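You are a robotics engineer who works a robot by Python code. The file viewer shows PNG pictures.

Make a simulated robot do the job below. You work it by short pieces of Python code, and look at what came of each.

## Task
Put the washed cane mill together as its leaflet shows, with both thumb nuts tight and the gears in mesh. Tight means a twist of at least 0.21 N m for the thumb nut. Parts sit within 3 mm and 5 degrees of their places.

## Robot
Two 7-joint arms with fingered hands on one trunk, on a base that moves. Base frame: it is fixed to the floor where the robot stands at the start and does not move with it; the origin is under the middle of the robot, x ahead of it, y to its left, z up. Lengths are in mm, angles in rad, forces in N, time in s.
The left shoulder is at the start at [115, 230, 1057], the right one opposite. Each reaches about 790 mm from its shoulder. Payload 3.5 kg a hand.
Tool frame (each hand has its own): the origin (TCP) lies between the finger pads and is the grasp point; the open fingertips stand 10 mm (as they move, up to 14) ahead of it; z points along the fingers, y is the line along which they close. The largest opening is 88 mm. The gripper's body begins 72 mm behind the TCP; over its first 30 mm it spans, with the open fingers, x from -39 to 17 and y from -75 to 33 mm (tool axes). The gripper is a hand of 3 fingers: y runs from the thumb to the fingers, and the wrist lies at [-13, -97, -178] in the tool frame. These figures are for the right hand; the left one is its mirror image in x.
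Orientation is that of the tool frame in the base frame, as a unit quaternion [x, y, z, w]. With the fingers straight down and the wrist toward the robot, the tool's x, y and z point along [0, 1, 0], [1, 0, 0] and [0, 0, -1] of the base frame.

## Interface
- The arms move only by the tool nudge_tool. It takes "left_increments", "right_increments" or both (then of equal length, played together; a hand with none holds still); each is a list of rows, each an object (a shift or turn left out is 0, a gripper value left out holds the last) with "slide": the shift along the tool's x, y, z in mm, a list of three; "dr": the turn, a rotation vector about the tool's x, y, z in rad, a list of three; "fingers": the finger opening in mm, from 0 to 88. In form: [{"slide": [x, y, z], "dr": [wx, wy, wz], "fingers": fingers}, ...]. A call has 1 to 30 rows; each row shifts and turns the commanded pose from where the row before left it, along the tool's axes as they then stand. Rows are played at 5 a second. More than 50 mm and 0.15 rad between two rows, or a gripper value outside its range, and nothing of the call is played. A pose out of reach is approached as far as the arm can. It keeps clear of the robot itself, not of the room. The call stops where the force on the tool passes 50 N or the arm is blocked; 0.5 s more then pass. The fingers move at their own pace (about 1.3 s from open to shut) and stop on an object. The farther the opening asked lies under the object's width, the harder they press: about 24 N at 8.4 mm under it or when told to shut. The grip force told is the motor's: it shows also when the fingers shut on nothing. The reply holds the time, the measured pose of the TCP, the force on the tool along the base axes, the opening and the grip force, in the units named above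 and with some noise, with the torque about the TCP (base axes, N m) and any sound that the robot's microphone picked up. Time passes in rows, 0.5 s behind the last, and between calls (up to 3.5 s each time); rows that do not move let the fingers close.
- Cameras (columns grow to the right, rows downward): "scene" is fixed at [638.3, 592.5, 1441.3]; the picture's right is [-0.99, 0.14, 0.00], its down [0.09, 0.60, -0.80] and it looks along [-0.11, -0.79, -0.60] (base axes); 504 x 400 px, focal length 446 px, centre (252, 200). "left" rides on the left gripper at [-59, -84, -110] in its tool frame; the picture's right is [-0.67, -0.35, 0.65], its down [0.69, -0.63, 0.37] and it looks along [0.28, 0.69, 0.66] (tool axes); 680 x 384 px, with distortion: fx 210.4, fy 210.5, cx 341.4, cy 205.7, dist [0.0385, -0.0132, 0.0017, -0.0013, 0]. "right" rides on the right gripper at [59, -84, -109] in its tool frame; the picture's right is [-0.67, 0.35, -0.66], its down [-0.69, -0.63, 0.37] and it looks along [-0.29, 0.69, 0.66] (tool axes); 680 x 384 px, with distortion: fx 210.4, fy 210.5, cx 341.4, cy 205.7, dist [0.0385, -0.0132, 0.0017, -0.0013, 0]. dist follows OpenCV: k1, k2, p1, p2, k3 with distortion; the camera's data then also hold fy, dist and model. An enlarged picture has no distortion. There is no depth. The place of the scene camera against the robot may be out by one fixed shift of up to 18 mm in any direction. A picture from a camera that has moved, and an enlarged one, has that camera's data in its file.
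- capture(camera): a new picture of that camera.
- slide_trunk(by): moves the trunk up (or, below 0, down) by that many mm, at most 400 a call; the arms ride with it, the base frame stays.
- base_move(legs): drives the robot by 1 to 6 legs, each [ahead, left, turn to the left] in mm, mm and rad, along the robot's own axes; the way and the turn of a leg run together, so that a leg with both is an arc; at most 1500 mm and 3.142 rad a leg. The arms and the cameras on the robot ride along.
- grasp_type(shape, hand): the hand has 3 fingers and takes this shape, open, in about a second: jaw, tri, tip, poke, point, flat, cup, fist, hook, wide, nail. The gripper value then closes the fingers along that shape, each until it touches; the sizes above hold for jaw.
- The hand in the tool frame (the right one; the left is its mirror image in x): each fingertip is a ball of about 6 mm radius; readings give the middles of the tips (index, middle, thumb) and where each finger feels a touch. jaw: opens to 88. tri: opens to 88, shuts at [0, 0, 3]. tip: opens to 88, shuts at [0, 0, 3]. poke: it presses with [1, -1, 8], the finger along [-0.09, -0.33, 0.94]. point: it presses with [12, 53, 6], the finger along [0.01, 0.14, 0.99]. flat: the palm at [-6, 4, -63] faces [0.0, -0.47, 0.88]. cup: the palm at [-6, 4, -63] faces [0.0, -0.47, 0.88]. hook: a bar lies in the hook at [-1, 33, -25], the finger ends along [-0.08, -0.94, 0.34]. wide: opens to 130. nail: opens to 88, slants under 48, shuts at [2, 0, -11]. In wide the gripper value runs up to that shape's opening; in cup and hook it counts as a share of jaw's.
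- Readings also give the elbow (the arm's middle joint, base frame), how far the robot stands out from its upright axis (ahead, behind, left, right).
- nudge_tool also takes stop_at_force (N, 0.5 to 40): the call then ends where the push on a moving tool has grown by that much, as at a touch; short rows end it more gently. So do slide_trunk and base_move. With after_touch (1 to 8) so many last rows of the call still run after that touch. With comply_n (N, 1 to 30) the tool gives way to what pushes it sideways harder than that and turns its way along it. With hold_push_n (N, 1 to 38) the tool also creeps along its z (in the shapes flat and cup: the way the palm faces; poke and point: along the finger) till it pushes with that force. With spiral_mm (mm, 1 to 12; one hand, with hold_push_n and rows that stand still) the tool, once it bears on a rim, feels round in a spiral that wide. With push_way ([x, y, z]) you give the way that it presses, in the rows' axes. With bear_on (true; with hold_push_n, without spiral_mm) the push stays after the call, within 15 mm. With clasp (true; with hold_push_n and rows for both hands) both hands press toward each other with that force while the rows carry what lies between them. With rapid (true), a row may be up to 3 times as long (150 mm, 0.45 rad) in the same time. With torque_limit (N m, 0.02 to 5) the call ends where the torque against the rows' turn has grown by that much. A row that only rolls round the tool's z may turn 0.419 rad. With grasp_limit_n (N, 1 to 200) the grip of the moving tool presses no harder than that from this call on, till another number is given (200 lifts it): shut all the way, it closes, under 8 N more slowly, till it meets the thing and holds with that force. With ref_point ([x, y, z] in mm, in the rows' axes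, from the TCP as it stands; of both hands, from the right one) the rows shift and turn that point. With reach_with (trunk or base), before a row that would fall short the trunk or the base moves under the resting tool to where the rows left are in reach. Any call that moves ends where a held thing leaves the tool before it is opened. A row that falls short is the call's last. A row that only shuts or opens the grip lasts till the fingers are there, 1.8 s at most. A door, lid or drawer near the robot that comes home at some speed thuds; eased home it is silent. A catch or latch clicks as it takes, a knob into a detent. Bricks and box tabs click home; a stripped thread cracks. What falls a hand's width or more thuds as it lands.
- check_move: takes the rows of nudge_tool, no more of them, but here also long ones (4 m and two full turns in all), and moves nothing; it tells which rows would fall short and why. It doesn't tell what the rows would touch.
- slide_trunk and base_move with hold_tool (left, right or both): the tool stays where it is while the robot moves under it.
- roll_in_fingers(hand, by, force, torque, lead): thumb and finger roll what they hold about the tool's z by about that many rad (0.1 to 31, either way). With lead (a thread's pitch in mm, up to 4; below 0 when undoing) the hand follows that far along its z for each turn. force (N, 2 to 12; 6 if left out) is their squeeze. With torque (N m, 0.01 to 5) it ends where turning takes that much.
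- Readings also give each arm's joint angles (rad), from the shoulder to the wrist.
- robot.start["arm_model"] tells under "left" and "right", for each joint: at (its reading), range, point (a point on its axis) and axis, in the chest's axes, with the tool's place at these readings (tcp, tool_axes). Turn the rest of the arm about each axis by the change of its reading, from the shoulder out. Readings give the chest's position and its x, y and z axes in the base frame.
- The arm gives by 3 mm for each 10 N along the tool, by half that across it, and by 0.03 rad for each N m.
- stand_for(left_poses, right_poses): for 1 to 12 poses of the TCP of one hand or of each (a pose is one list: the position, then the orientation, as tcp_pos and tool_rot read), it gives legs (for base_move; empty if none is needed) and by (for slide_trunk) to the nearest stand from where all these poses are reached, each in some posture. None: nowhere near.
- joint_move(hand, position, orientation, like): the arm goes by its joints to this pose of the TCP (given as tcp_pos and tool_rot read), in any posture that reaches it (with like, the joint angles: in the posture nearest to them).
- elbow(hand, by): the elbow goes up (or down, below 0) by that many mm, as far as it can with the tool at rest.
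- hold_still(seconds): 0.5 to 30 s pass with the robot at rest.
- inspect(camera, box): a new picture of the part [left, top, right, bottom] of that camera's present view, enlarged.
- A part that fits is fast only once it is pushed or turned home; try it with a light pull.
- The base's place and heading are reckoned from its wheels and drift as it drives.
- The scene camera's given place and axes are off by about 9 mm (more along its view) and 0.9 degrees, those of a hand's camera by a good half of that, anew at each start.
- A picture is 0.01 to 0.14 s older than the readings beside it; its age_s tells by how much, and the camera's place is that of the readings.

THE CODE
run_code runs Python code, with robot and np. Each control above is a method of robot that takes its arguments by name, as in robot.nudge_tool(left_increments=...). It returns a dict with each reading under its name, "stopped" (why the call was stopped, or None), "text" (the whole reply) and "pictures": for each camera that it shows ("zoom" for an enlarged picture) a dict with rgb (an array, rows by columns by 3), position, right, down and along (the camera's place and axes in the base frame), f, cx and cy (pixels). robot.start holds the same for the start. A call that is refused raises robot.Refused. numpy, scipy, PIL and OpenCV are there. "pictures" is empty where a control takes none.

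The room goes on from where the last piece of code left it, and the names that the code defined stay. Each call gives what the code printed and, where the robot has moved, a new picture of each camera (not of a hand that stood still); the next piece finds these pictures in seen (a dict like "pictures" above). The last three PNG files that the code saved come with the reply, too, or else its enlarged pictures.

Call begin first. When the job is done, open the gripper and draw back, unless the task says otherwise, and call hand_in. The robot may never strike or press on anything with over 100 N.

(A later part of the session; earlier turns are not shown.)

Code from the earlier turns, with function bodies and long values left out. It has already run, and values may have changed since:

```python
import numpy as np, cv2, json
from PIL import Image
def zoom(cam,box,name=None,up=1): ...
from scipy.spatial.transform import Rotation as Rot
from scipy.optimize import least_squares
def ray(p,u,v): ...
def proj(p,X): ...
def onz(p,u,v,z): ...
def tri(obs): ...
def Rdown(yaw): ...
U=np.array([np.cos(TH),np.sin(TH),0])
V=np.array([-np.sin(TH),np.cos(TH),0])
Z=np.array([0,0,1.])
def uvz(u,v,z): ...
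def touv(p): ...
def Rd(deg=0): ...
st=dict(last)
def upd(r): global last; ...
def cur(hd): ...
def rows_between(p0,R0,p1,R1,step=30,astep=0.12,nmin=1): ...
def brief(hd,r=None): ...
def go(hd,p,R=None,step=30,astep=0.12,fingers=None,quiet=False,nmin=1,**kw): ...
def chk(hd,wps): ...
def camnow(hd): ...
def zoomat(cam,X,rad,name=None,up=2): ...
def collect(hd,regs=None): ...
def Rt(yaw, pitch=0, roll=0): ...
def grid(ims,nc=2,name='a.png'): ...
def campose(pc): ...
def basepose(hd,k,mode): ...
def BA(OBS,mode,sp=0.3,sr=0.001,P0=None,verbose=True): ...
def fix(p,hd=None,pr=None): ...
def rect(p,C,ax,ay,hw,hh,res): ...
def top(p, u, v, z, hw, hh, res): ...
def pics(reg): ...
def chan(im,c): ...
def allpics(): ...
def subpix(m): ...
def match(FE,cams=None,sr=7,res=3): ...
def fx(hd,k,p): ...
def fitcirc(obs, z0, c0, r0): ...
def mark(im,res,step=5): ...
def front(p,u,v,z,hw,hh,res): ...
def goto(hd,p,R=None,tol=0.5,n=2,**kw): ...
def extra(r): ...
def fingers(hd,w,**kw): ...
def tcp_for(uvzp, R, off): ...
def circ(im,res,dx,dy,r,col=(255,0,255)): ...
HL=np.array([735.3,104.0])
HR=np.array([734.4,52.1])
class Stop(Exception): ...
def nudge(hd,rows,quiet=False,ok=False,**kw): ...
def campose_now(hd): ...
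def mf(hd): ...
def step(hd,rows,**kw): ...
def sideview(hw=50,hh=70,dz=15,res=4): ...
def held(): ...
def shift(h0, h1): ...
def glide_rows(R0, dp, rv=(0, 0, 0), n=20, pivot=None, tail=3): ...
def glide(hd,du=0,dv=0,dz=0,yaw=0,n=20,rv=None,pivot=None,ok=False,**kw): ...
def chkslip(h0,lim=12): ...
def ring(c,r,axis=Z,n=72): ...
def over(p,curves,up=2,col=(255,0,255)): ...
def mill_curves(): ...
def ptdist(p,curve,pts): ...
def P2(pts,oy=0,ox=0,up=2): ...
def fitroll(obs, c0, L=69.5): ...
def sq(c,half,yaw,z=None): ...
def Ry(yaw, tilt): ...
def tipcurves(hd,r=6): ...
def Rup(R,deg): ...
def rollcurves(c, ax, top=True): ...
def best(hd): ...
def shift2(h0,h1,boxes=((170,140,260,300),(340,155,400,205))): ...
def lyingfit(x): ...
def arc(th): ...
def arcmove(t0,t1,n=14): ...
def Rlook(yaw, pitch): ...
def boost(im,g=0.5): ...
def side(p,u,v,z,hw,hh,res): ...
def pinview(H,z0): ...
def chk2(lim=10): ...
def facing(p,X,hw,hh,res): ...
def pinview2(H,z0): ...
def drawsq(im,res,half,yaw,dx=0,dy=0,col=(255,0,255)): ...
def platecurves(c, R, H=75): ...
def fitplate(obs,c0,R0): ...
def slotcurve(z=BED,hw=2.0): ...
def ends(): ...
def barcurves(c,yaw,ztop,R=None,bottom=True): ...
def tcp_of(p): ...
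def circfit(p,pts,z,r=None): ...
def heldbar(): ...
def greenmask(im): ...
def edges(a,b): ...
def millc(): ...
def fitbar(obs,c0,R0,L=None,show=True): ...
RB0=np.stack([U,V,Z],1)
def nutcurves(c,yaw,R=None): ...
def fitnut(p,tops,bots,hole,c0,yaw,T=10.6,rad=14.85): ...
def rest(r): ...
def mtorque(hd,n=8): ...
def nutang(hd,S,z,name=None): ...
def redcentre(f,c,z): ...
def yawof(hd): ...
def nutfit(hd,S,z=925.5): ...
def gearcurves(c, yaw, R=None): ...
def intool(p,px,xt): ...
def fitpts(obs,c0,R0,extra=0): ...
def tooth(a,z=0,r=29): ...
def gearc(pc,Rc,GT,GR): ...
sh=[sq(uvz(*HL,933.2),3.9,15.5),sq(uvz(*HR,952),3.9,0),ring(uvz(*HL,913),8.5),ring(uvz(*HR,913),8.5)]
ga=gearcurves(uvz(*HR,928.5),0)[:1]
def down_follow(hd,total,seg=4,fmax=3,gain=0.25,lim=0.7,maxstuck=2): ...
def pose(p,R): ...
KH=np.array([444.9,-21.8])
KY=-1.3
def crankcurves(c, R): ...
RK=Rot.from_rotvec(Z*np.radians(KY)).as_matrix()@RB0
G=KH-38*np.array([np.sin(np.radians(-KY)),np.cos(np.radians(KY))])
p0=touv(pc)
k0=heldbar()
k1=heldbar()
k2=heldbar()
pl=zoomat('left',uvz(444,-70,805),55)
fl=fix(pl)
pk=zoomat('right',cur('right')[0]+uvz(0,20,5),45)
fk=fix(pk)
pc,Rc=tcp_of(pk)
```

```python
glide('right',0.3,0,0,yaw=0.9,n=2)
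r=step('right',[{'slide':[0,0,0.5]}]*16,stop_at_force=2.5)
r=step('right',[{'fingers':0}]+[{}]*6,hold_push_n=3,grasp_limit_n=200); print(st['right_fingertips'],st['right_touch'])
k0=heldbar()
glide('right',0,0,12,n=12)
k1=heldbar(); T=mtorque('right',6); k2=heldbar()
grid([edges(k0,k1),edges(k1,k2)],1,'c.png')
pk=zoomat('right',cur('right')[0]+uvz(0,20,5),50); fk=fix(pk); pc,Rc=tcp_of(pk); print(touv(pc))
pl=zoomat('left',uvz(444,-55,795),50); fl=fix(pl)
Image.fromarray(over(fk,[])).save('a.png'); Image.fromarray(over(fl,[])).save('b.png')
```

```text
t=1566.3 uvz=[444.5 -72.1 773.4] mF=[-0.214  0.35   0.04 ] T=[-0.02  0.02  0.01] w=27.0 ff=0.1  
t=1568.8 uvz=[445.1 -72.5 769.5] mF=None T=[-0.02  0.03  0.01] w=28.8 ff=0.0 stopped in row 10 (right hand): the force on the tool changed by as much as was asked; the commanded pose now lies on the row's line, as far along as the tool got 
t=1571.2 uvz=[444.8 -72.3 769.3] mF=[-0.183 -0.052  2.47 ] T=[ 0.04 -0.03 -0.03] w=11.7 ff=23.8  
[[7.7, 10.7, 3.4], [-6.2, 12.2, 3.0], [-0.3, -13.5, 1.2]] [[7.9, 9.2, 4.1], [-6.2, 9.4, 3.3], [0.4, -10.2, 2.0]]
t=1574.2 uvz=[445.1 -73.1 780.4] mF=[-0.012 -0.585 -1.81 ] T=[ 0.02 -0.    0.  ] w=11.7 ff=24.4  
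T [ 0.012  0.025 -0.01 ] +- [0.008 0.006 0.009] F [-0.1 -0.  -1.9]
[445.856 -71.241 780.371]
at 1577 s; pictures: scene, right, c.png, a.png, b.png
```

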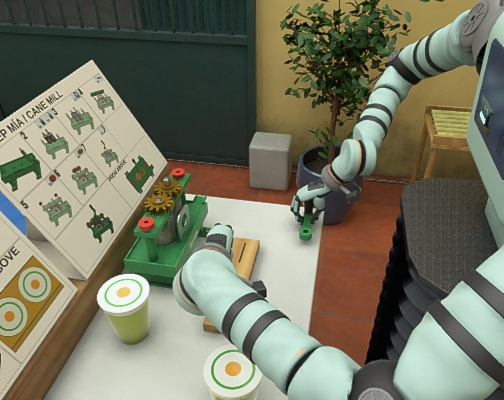

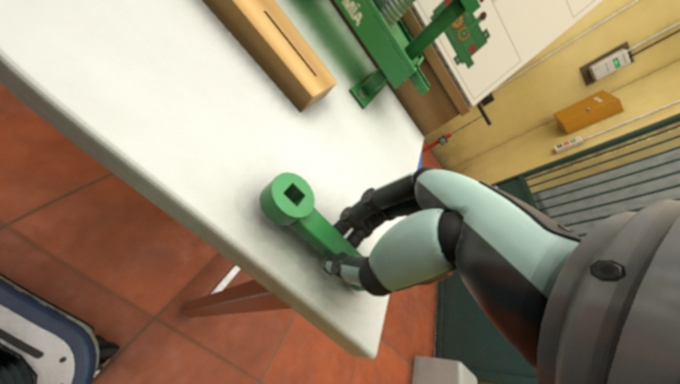

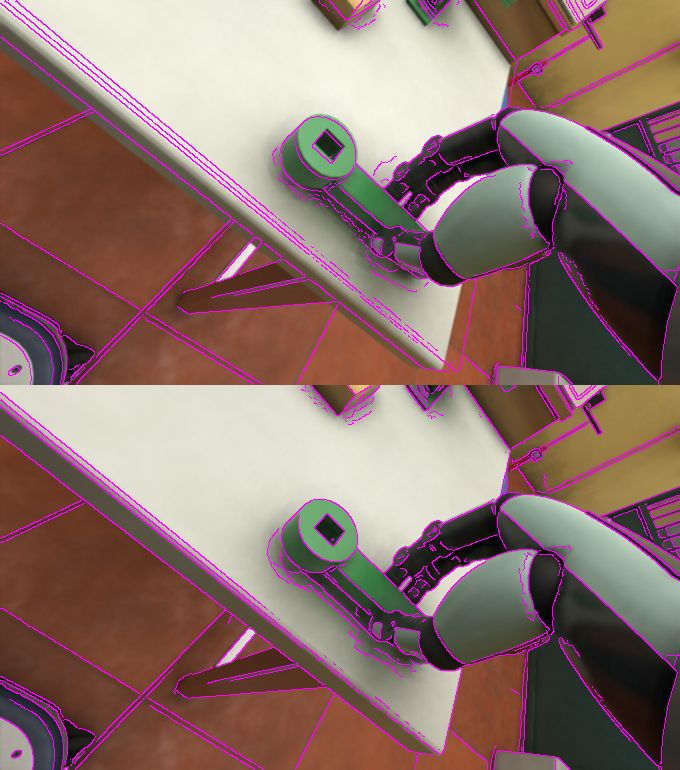

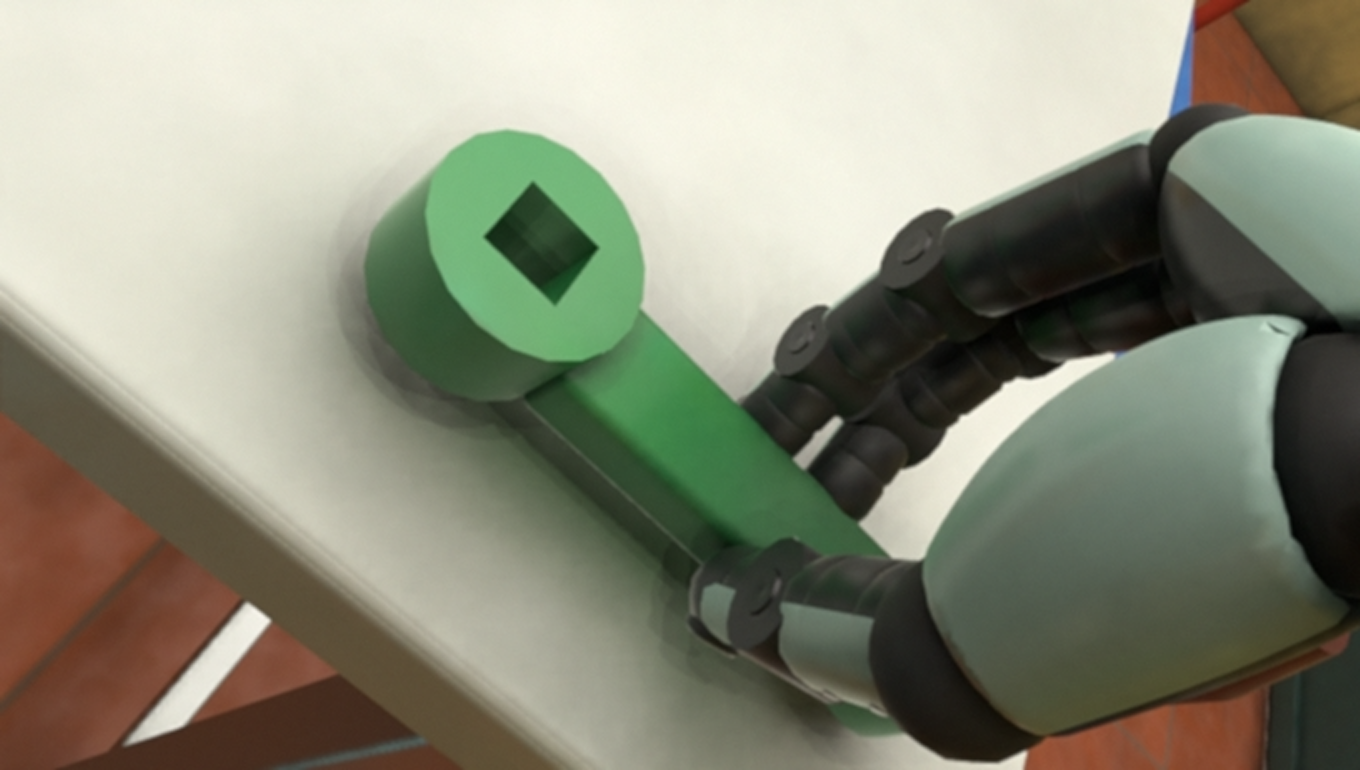

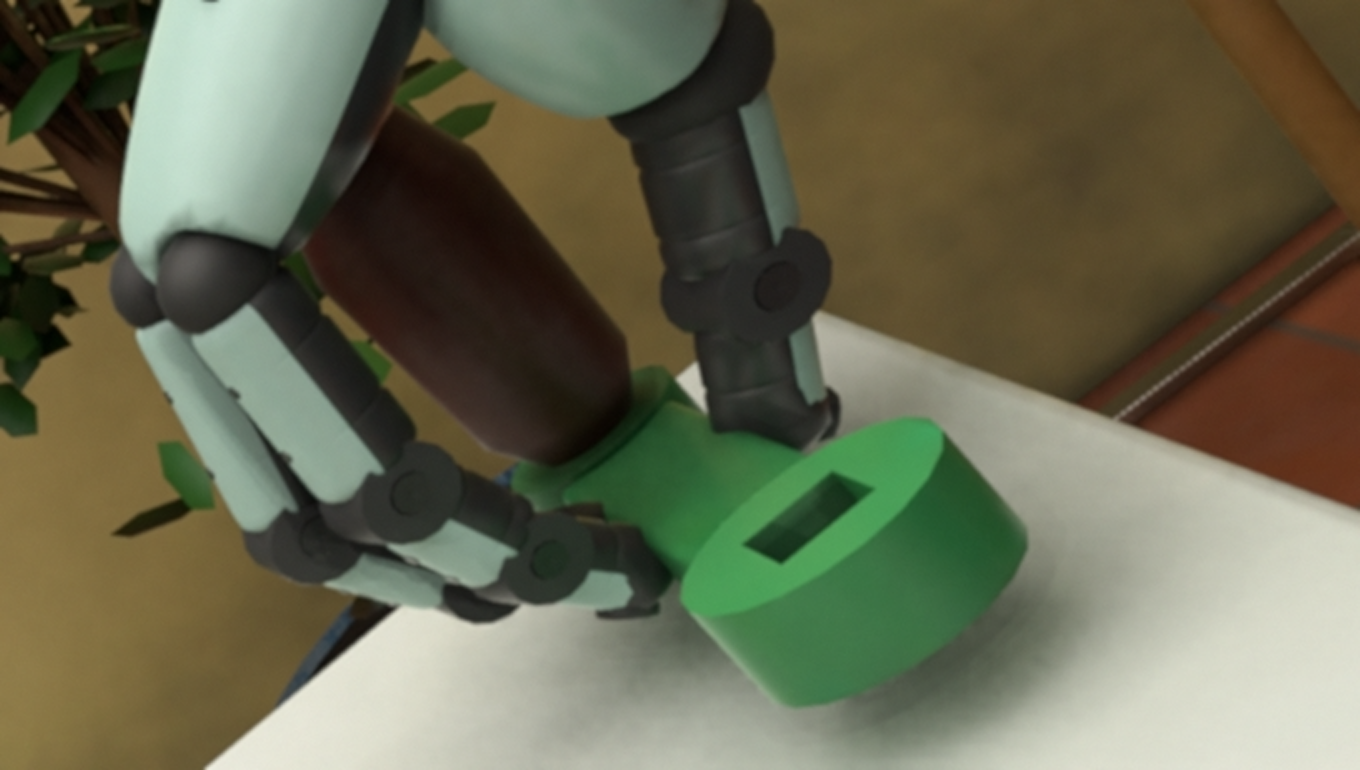

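```python
glide('right',40,10,15,n=14)
glide('right',85,25,15,yaw=20,n=22); brief('right')
k3=heldbar(); grid([edges(k2,k3)],1,'c.png')
chk('right',[(uvz(600,-30,900),Rt(45)),(uvz(660,0,985),Rt(75)),(uvz(783,52,985),Rt(90)),(uvz(783,52,938),Rt(90))])
```

```text
t=1580.8 uvz=[486.2 -63.6 796.5] mF=[ 0.155 -0.021 -2.22 ] T=[-0.03  0.01 -0.02] w=11.7 ff=24.0  
t=1585.9 uvz=[569.3 -37.4 810.7] mF=[ 0.138  0.121 -2.07 ] T=[ 0.01 -0.03 -0.02] w=11.7 ff=23.8  
t=1585.9 right uvz=[569.3 -37.4 810.7] yaw=19.3 tilt=[ 0.1 -0.3] F=[-0.2  0.9 -2.5] T=[ 0.01 -0.03 -0.02] w=11.7 ff=23.8 stop=None
right hand would fall short: row 3, 4 (row 3: the arm is stretched; short by 55.0 mm and 0.105 rad; the last pose is in reach with the trunk moved by -150.0 mm; with reach_with the robot looks for a place from which the rows are in reach)
right fingertips at the last pose, as now bent (base frame): [[756.0, -189.0, 936.0], [771.0, -194.0, 937.0], [755.0, -215.0, 937.0]]
at 1586 s; pictures: scene, right, c.png
```

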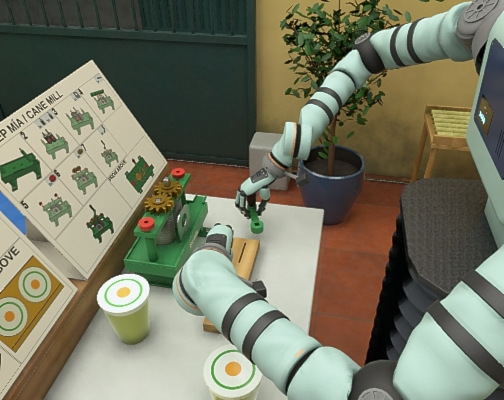

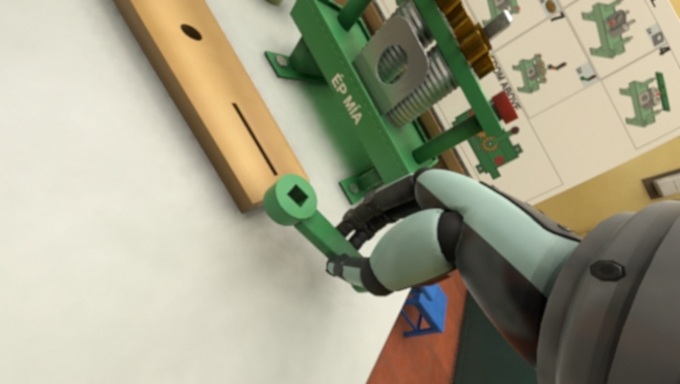

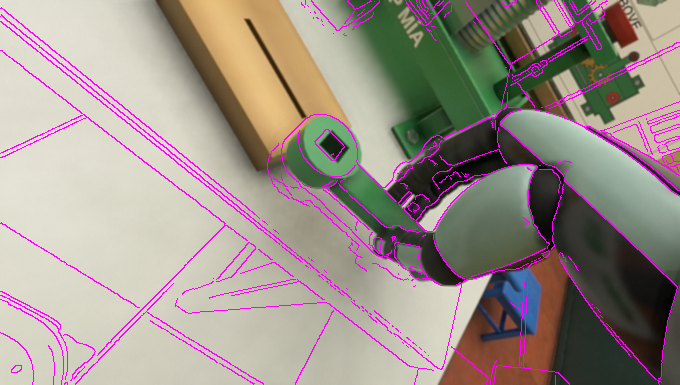

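```python
go('left',uvz(590,300,1070),Rlook(-55,30),stop_at_force=8)
glide('right',20,0,20,yaw=15,n=14)
r=upd(robot.slide_trunk(by=-130,hold_tool='right')); print(r['stopped'],rest(r)); brief('right'); brief('left'); print(touv(st['right_elbow']),touv(st['left_elbow']))
k4=heldbar(); grid([edges(k3,k4)],1,'c.png')
chk('right',[(uvz(610,-30,900),Rt(55)),(uvz(650,0,980),Rt(80)),(uvz(783,52,980),Rt(90)),(uvz(783,52,938),Rt(90))])
```

```text
t=1594.8 left uvz=[ 589.4  299.1 1069.1] yaw=-55.2 tilt=[ 16.5 -23.4] F=[-0.1 -0.4  0.4] T=[-0.06 -0.   -0.01] w=19.6 ff=0.0 stop=None
   > right_touch: [[6.3, 9.1, 3.7], [-9.2, 8.5, 3.0], [-1.3, -10.1, 1.9]]
t=1598.4 uvz=[590.5 -37.3 831.3] mF=[ 0.222 -0.125 -2.06 ] T=[0.01 0.03 0.  ] w=12.1 ff=23.7  
None []
t=1601.1 right uvz=[589.1 -38.6 832.7] yaw=34.7 tilt=[0.4 0. ] F=[ 0.3  0.3 -1.6] T=[ 0.01 -0.04  0.  ] w=12.1 ff=24.0 stop=None
t=1601.1 left uvz=[590.2 299.6 941.9] yaw=-55.1 tilt=[ 16.6 -23.4] F=[0.6 1.  0.3] T=[ 0.   -0.01  0.  ] w=19.6 ff=0.0 stop=None
[ 370.657 -328.717 1110.6  ] [ 305.068  663.341 1035.1  ]
right hand would fall short: row 3, 4 (row 3: the arm is stretched; short by 13.0 mm and 0.017 rad; the last pose is in reach with the trunk moved by -50.0 mm; with reach_with the robot looks for a place from which the rows are in reach)
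right fingertips at the last pose, as now bent (base frame): [[758.0, -189.0, 934.0], [772.0, -194.0, 934.0], [756.0, -215.0, 935.0]]
at 1601 s; pictures: scene, right, left, c.png
```

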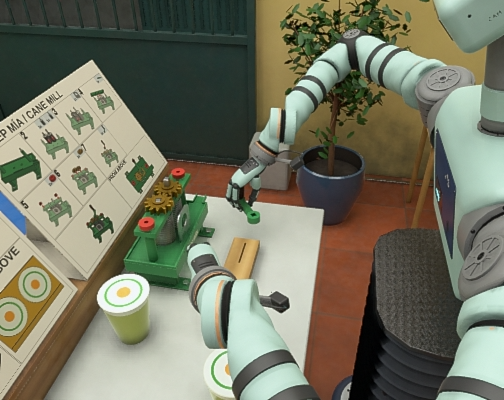

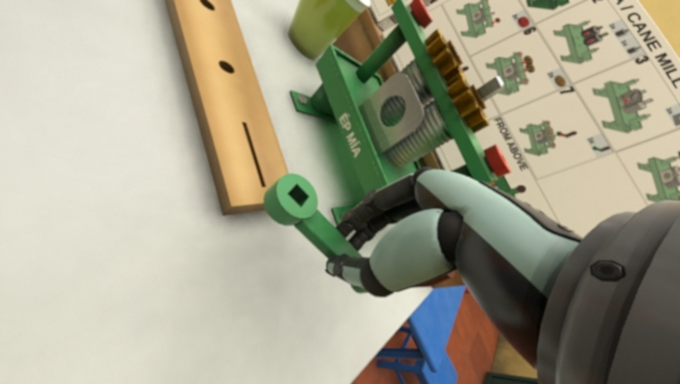

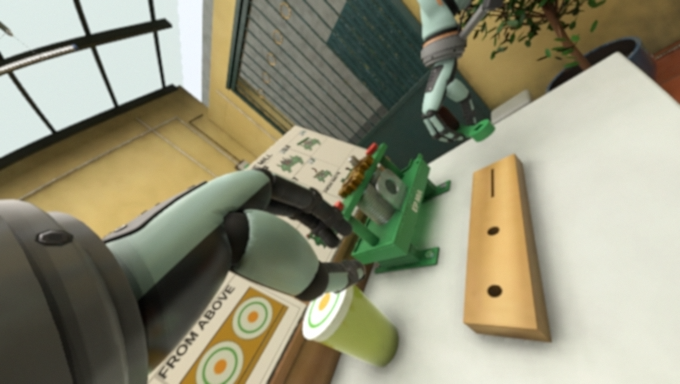

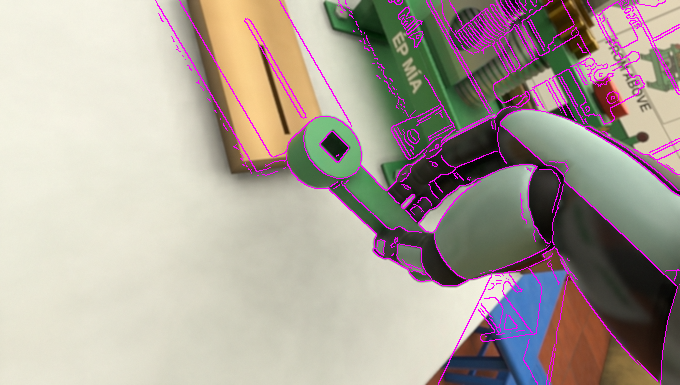

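```python
r=upd(robot.slide_trunk(by=-70,hold_tool='both')); print(r['stopped'],rest(r)); brief('right'); brief('left'); print(touv(st['right_elbow']),touv(st['left_elbow']),touv(st['chest position']))
chk('right',[(uvz(610,-30,900),Rt(55)),(uvz(650,0,980),Rt(80)),(uvz(783,52,980),Rt(90)),(uvz(790,52,980),Rt(90)),(uvz(783,52,938),Rt(90))])
```

```text
None []
t=1602.9 right uvz=[588.8 -38.3 833.2] yaw=34.7 tilt=[0.4 0. ] F=[-0.8 -0.5 -2.5] T=[0.   0.02 0.01] w=12.1 ff=24.4 stop=None
t=1602.9 left uvz=[590.6 299.2 941.9] yaw=-55.1 tilt=[ 16.6 -23.4] F=[ 0.7 -0.3  0.9] T=[ 0.02 -0.02 -0.02] w=19.6 ff=0.1 stop=None
[ 371.202 -345.221 1071.9  ] [ 321.567  674.766 1019.8  ] [ 170.77   151.278 1019.4  ]
every row is in reach
right fingertips at the last pose, as now bent (base frame): [[758.0, -189.0, 933.0], [772.0, -194.0, 933.0], [756.0, -215.0, 934.0]]
at 1603 s; pictures: scene
```

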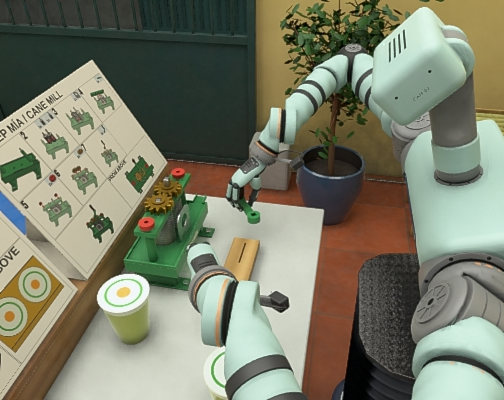

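```python
glide('right',20,8,70,yaw=20,n=18)
glide('right',35,30,77,yaw=25,n=20)
p0=touv(cur('right')[0])
glide('right',783.5-p0[0],52-p0[1],979-p0[2],yaw=90-yawof('right'),n=27,stop_at_force=5); brief('right'); print(touv(st['right_elbow']),st['right_joint angles'])
chk('left',[(uvz(655,252,915),Rlook(-48,30))])
go('left',uvz(655,252,915),Rlook(-48,30),stop_at_force=6); print(touv(st['left_elbow']))
pk=zoomat('right',uvz(740,60,965),55); fk=fix(pk); pc,Rc=tcp_of(pk); print(touv(pc))
pl=zoomat('left',uvz(765,52,975),60); fl=fix(pl)
gb=gearcurves(uvz(*HL,928.7),15)[:1]
Image.fromarray(over(fk,sh[:2]+ga+gb)).save('a.png'); Image.fromarray(over(fl,sh[:2])).save('b.png')
```

```text
t=1607.4 uvz=[610.5 -29.5 900.5] mF=[-0.048  0.016 -1.88 ] T=[ 0.03  0.04 -0.02] w=10.9 ff=24.0  
t=1612.2 uvz=[644.8  -0.2 977.1] mF=[-0.124  0.148 -1.89 ] T=[-0.01  0.04 -0.01] w=11.7 ff=24.5  
t=1621.1 uvz=[783.6  53.7 979.4] mF=[-0.009 -0.098 -1.74 ] T=[-0.01  0.02  0.02] w=11.5 ff=23.9  
t=1621.1 right uvz=[783.6  53.7 979.4] yaw=89.8 tilt=[0.6 0.1] F=[-0.1 -0.1 -1.5] T=[-0.01  0.02  0.02] w=11.5 ff=23.9 stop=None
[ 526.879 -116.686 1072.4  ] [1.902, 0.616, -0.812, 0.628, 2.468, -1.995, -0.408]
every row is in reach
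left fingertips at the last pose, as now bent (base frame): [[701.0, 9.0, 919.0], [714.0, 15.0, 920.0], [696.0, 39.0, 905.0]]
t=1624.9 left uvz=[657.1 253.1 916.1] yaw=-48.0 tilt=[ 19.  -21.3] F=[-0.   0.7 -0.4] T=[ 0.    0.02 -0.01] w=19.6 ff=0.1 stop=None
   > right_touch: [[4.9, 8.1, 3.1], [-5.2, 7.9, 2.0], [1.4, -9.2, 2.3]]
[397.366 624.61  957.5  ]
[782.535  55.616 977.605]
at 1625 s; pictures: scene, right, left, a.png, b.png
```

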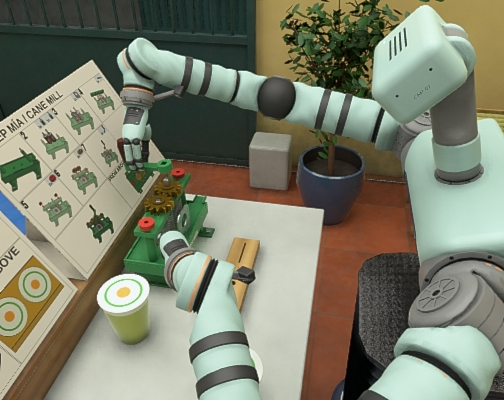

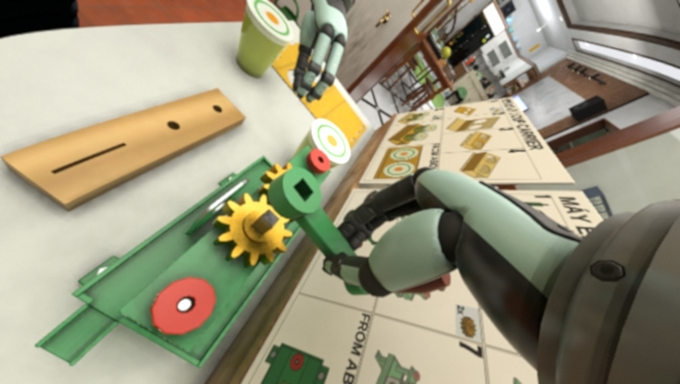

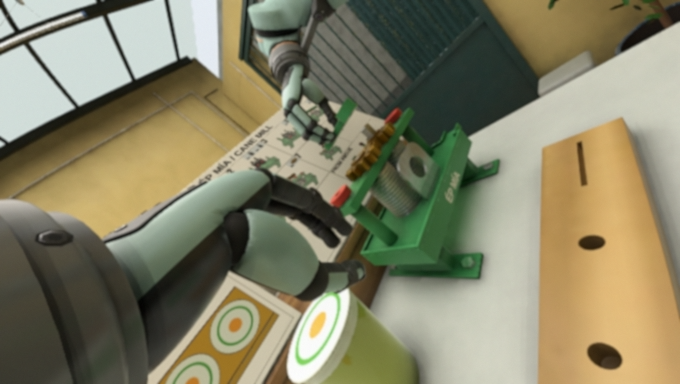

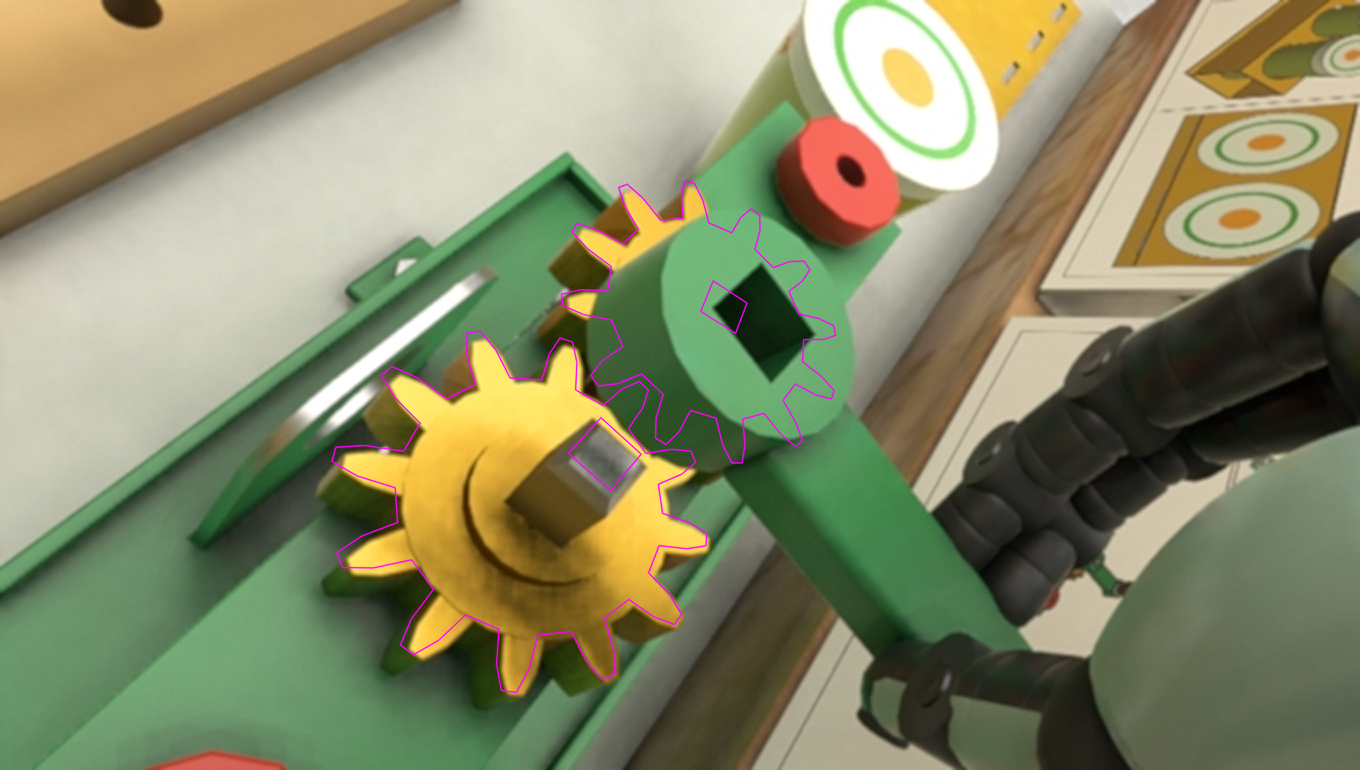

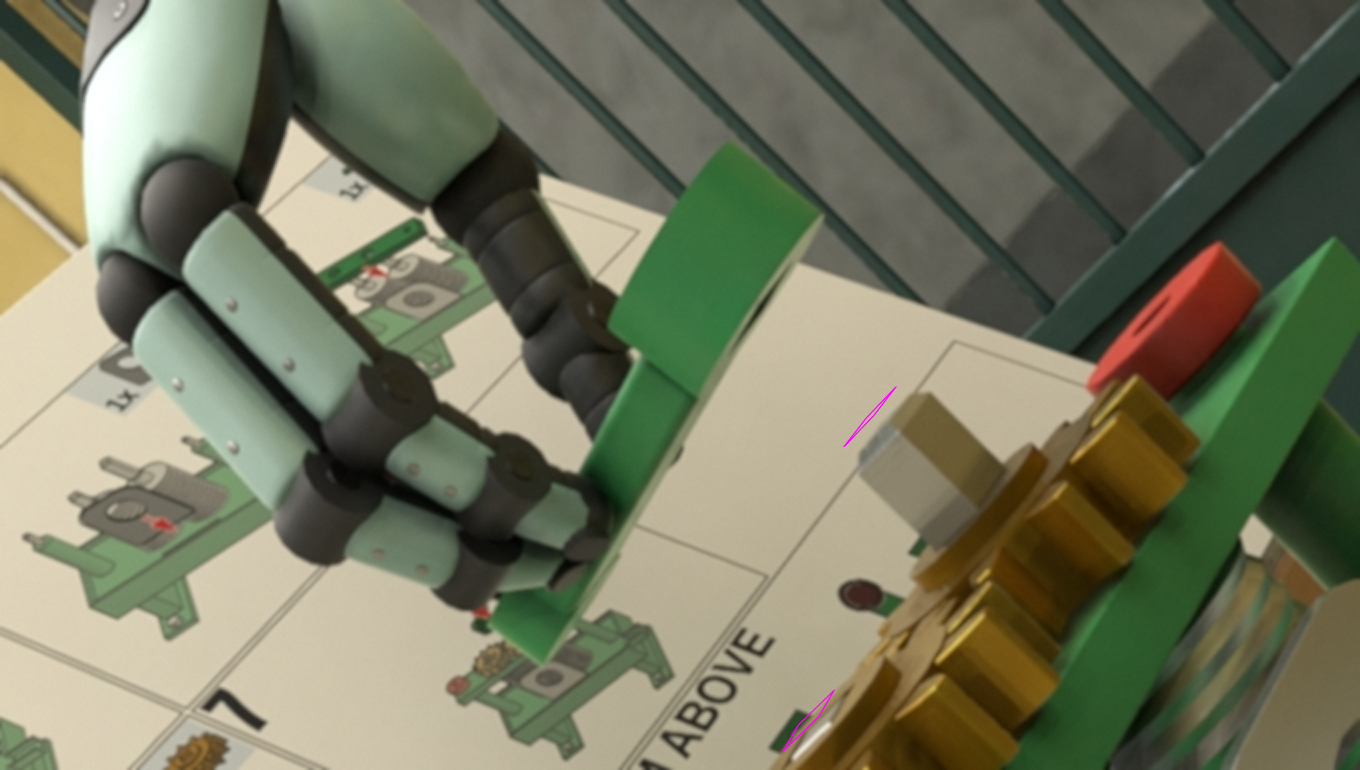

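```python
def tie(f,X,px):
    o,d=ray(f,*P2([px])[0]); v=X-o; return dict(f,position=f['position']+v-d*(v@d))
ST=uvz(*HR,951.6)
gk=tie(fk,ST,(608,458)); gl=tie(fl,ST,(884,427.5))
def kmodel(c,R):
    e,l,n=R.T; L=lambda a,b:np.linspace(a,b,2)
    return dict(top=ring(c,15,n),bot=ring(c-14*n,15,n),ft=L(c-10*l+9*e-6.3*n,c-72*l+9*e-6.3*n),nb=L(c-10*l-9*e-13.7*n,c-72*l-9*e-13.7*n),fb=L(c-10*l+9*e-13.7*n,c-72*l+9*e-13.7*n),boss=ring(c-80*l-14*n,12,n),
                sq=np.array([c+5.72*(i*e+j*l) for i,j in((1,1),(1,-1),(-1,-1),(-1,1),(1,1))]))
def fitcrank(sqobs,cobs,c0,R0):
    def un(x): return c0+x[:3],Rot.from_rotvec(x[3:6]/100).as_matrix()@R0
    def f(x):
        c,R=un(x); m=kmodel(c,R); r=[]
        for p,pts in sqobs: r+=list((proj(p,m['sq'][:4])-P2(pts)).ravel())
        for p,k,pts in cobs: r+=ptdist(p,m[k],P2(pts))
        return r
    s_=least_squares(f,np.zeros(6),loss='soft_l1'); c,R=un(s_.x)
    print('top',touv(c).round(2),'bottom',touv(c-14*R[:,2]).round(2),'yaw',np.degrees(np.arctan2(touv(R[:,0])[1],touv(R[:,0])[0])).round(2),'normal',touv(R[:,2]).round(3),'res',np.round(s_.fun,1)); return c,R
R90=Rot.from_rotvec(Z*np.pi/2).as_matrix()@RB0
c,R=fitcrank([(gk,[(763,264),(816,336),(772,383),(713,308)])],
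  [(gk,'top',[(662,290),(680,228),(853,350),(835,422),(685,365)]),(gk,'bot',[(588,340),(600,395),(710,472)]),(gk,'ft',[(846,405),(1026,648)]),(gk,'nb',[(727,478),(872,657)]),
   (gl,'top',[(607,325),(730,143),(660,222)]),(gl,'bot',[(824,215),(697,397)]),(gl,'boss',[(545,665)])],uvz(735,53,990),R90)
KT=Rc.T@(c-pc-(gk['position']-fk['position'])); KR=Rc.T@R; print(KT.round(2))
grid([over(gk,list(kmodel(c,R).values())),over(gl,list(kmodel(c,R).values()))],1,'a.png')
```

```text
top [733.1   56.14 991.84] bottom [731.12  55.62 977.99] yaw 86.64 normal [0.141 0.037 0.989] res [-0.5 -1.3  0.1 -0.5  0.2  1.3 -0.   0.2  0.1  0.5  1.1  0.2  1.1  1.8  3.2  0.8  0.1  0.2  1.   0.3  3.1  1.7  2.1  6.5  4.3  0. ]
[ 48.54   0.32 -14.69]
at 1625 s; pictures: a.png
```

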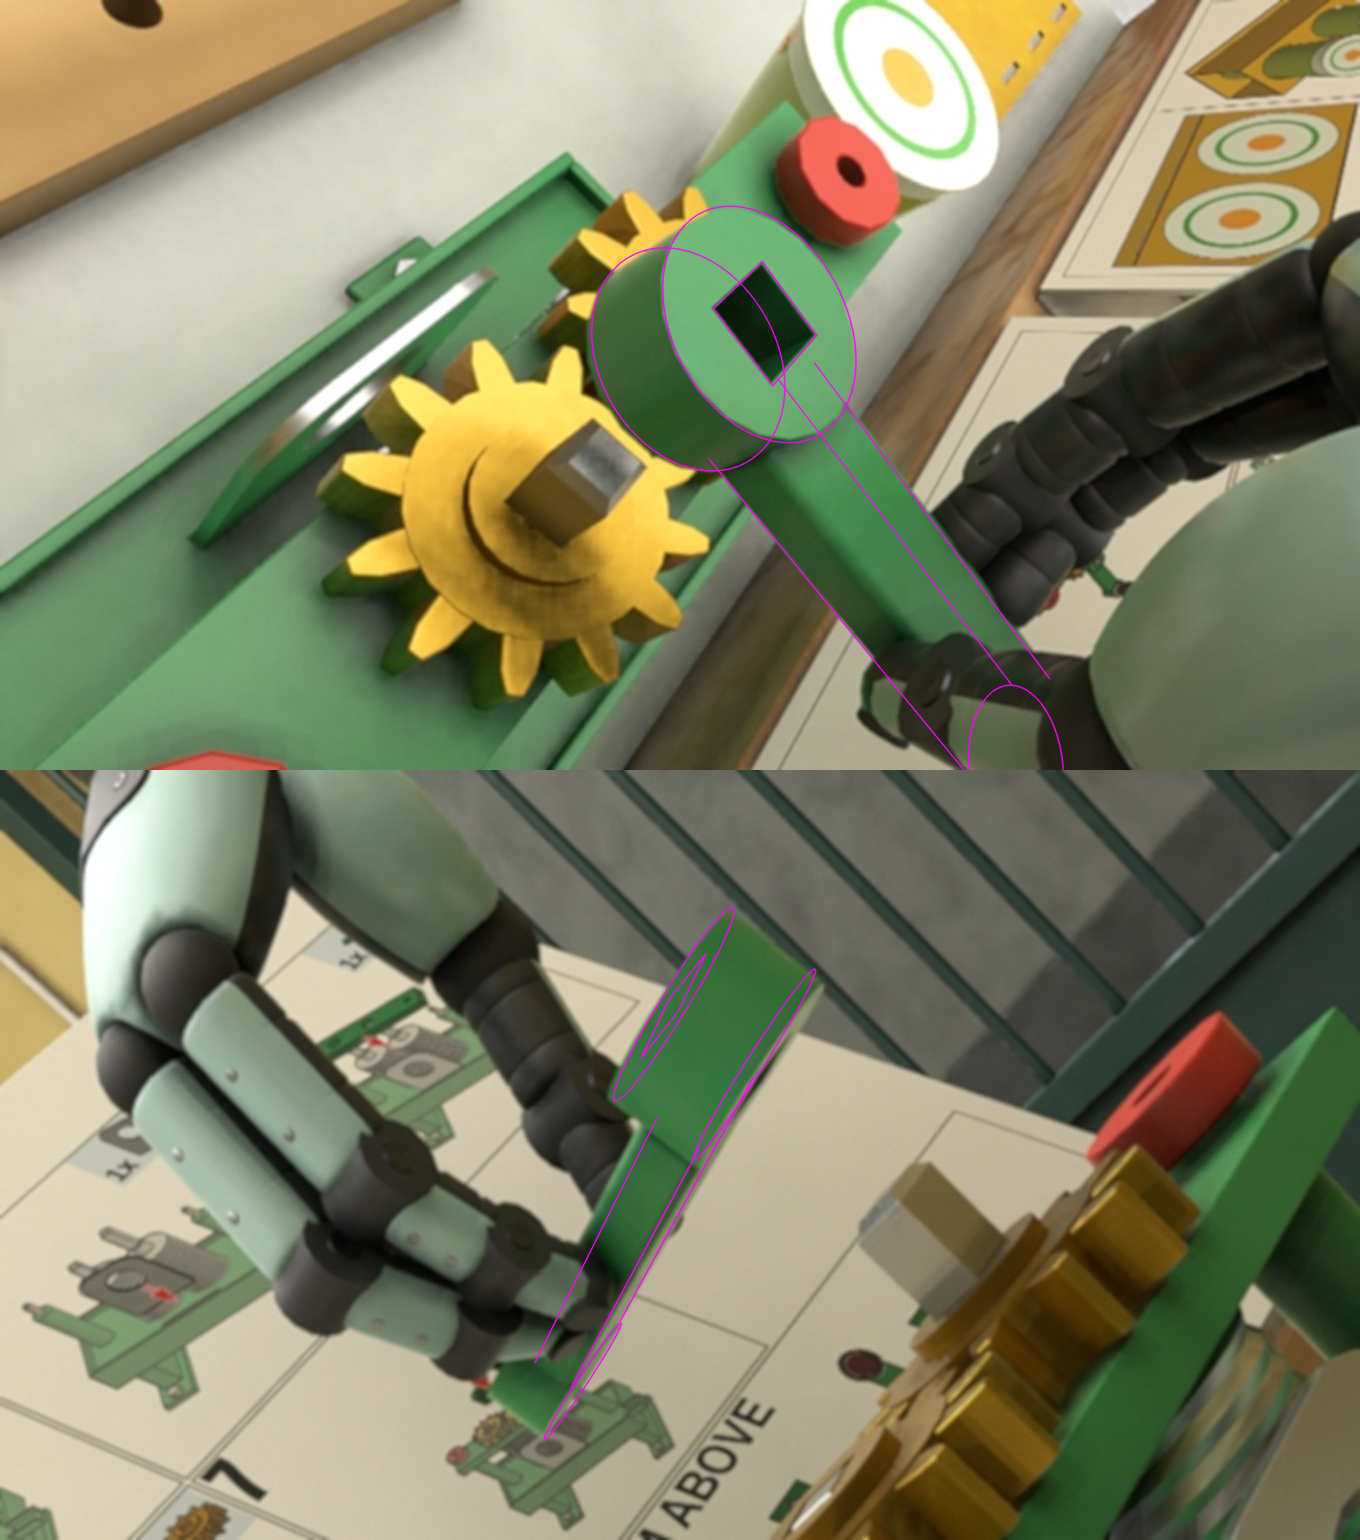

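```python
cb=c-14.5*R[:,2]; n=touv(R[:,2]); piv=KT-14.5*KR[:,2]
d=touv(uvz(*HR,962)-cb); print(d)
glide('right',*d,rv=n[1]*U-n[0]*V+np.radians(3.4)*Z,pivot=piv,n=20,stop_at_force=3); brief('right')
pk=zoomat('right',uvz(742,56,960),50); fk=fix(pk); pc,Rc=tcp_of(pk); print(touv(pc))
pl=zoomat('left',uvz(765,52,962),55); fl=fix(pl)
c=pc+Rc@KT; R=Rc@KR
Image.fromarray(over(fk,sh[1:2]+ga+list(kmodel(c,R).values())[:1])).save('a.png'); Image.fromarray(over(fl,sh[1:2])).save('b.png'); print(touv(c))
```

```text
[  3.351  -3.501 -15.497]
t=1630.5 uvz=[787.1  52.9 969.8] mF=[ 0.063  0.064 -1.84 ] T=[-0.03 -0.02  0.03] w=11.5 ff=24.0  
t=1630.5 right uvz=[787.1  52.9 969.8] yaw=93.8 tilt=[8.4 2.5] F=[-0.6  0.2 -2.4] T=[-0.03 -0.02  0.03] w=11.5 ff=24.0 stop=None
[786.094  55.103 971.406]
[736.028  51.862 978.827]
at 1630 s; pictures: scene, right, a.png, b.png
```

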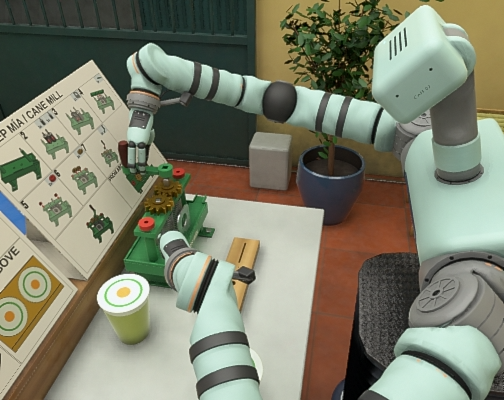

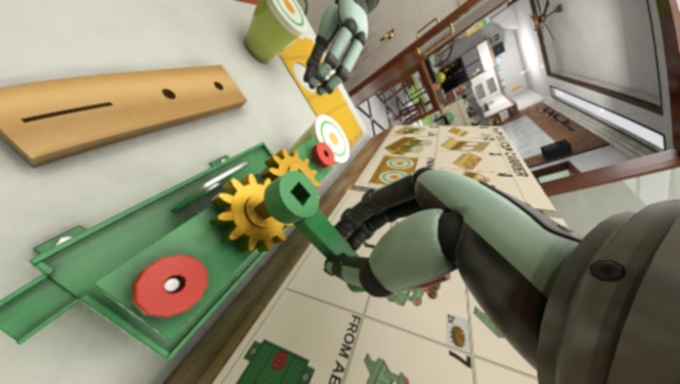

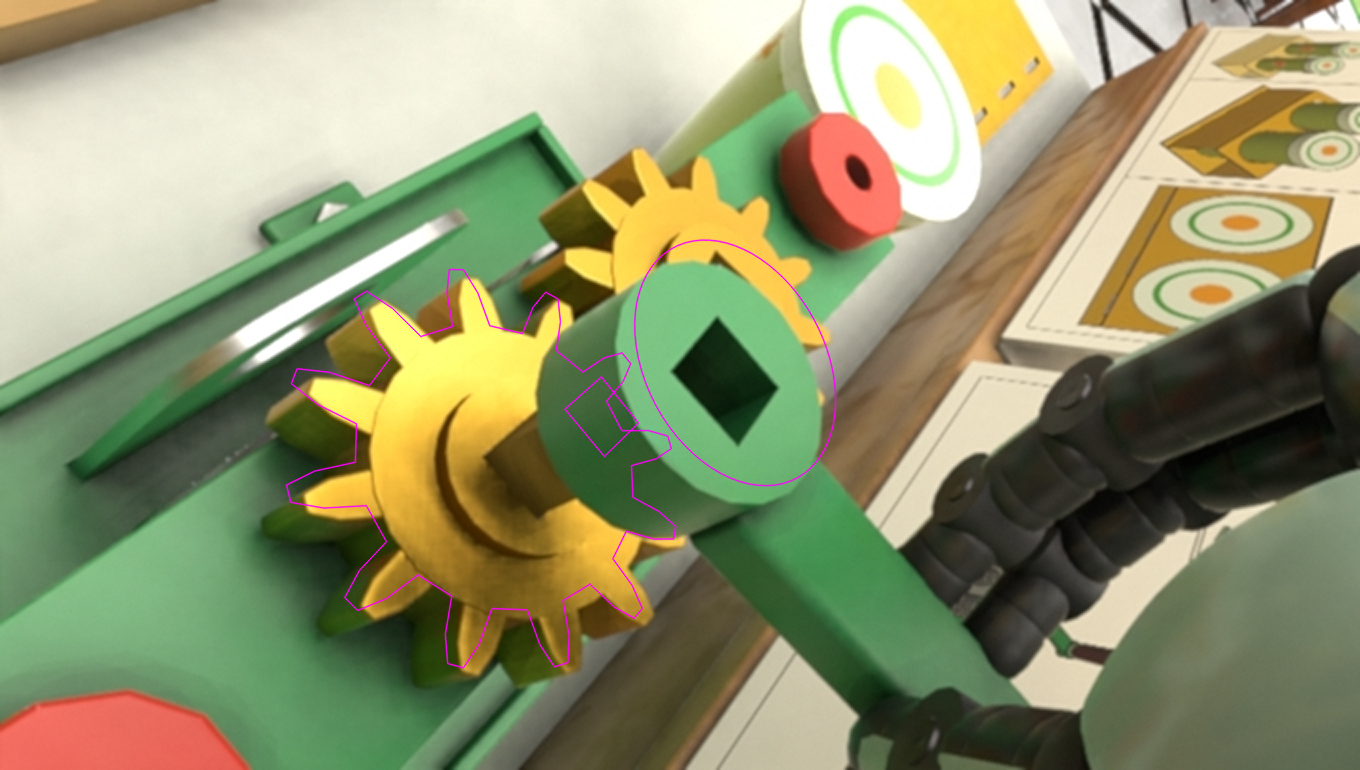

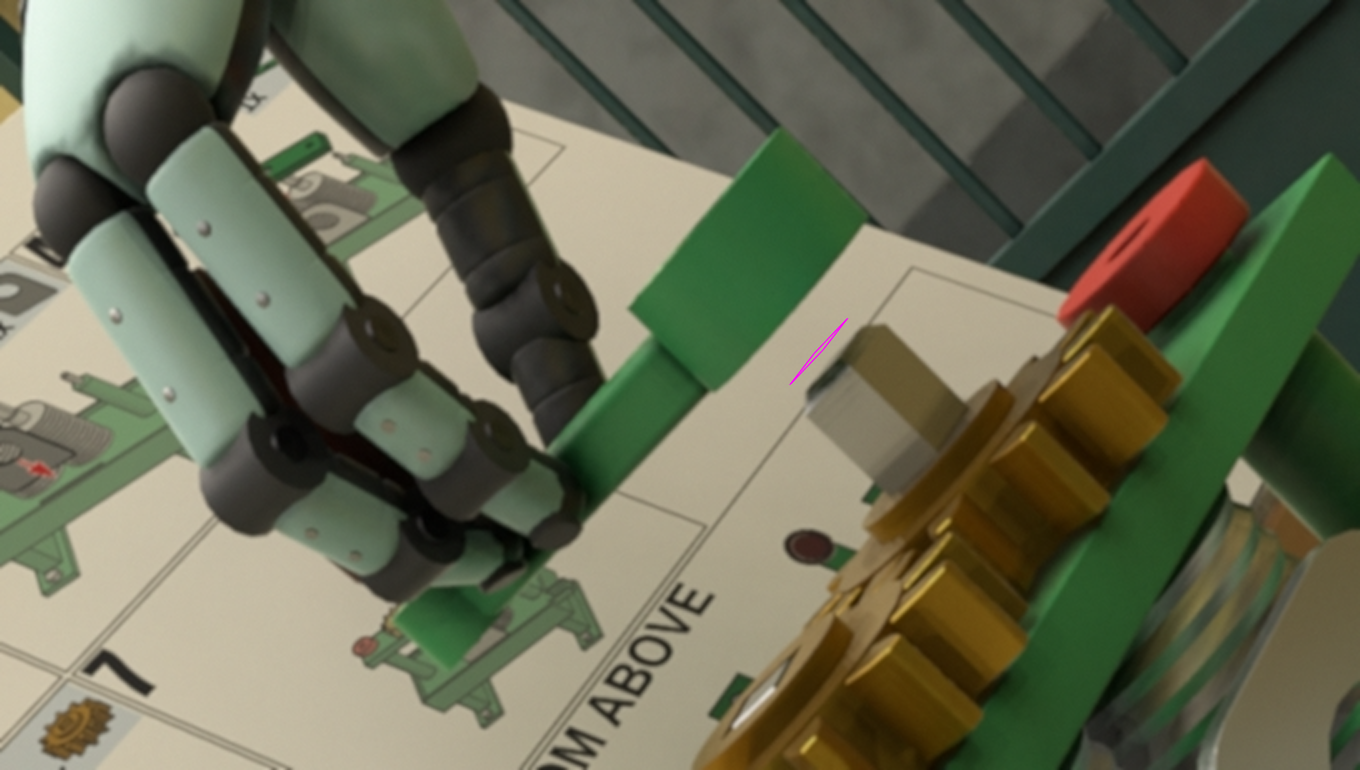

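```python
upd(robot.hold_still(seconds=0.5)); brief('right'); print(mf('right'))
pk2=zoomat('right',uvz(734.4,52.1,960),45,'a_r.png')
pl2=zoomat('left',uvz(745,52.1,960),50,'a_l.png')
```

```text
t=1631.0 right uvz=[787.   52.5 969.7] yaw=93.8 tilt=[8.4 2.5] F=[ 1.  -0.3 -1.8] T=[ 0.02 -0.   -0.03] w=11.5 ff=24.2 stop=None
[-0.15  -0.273 -1.87 ]
at 1631 s; pictures: scene, a_r.png, a_l.png
```

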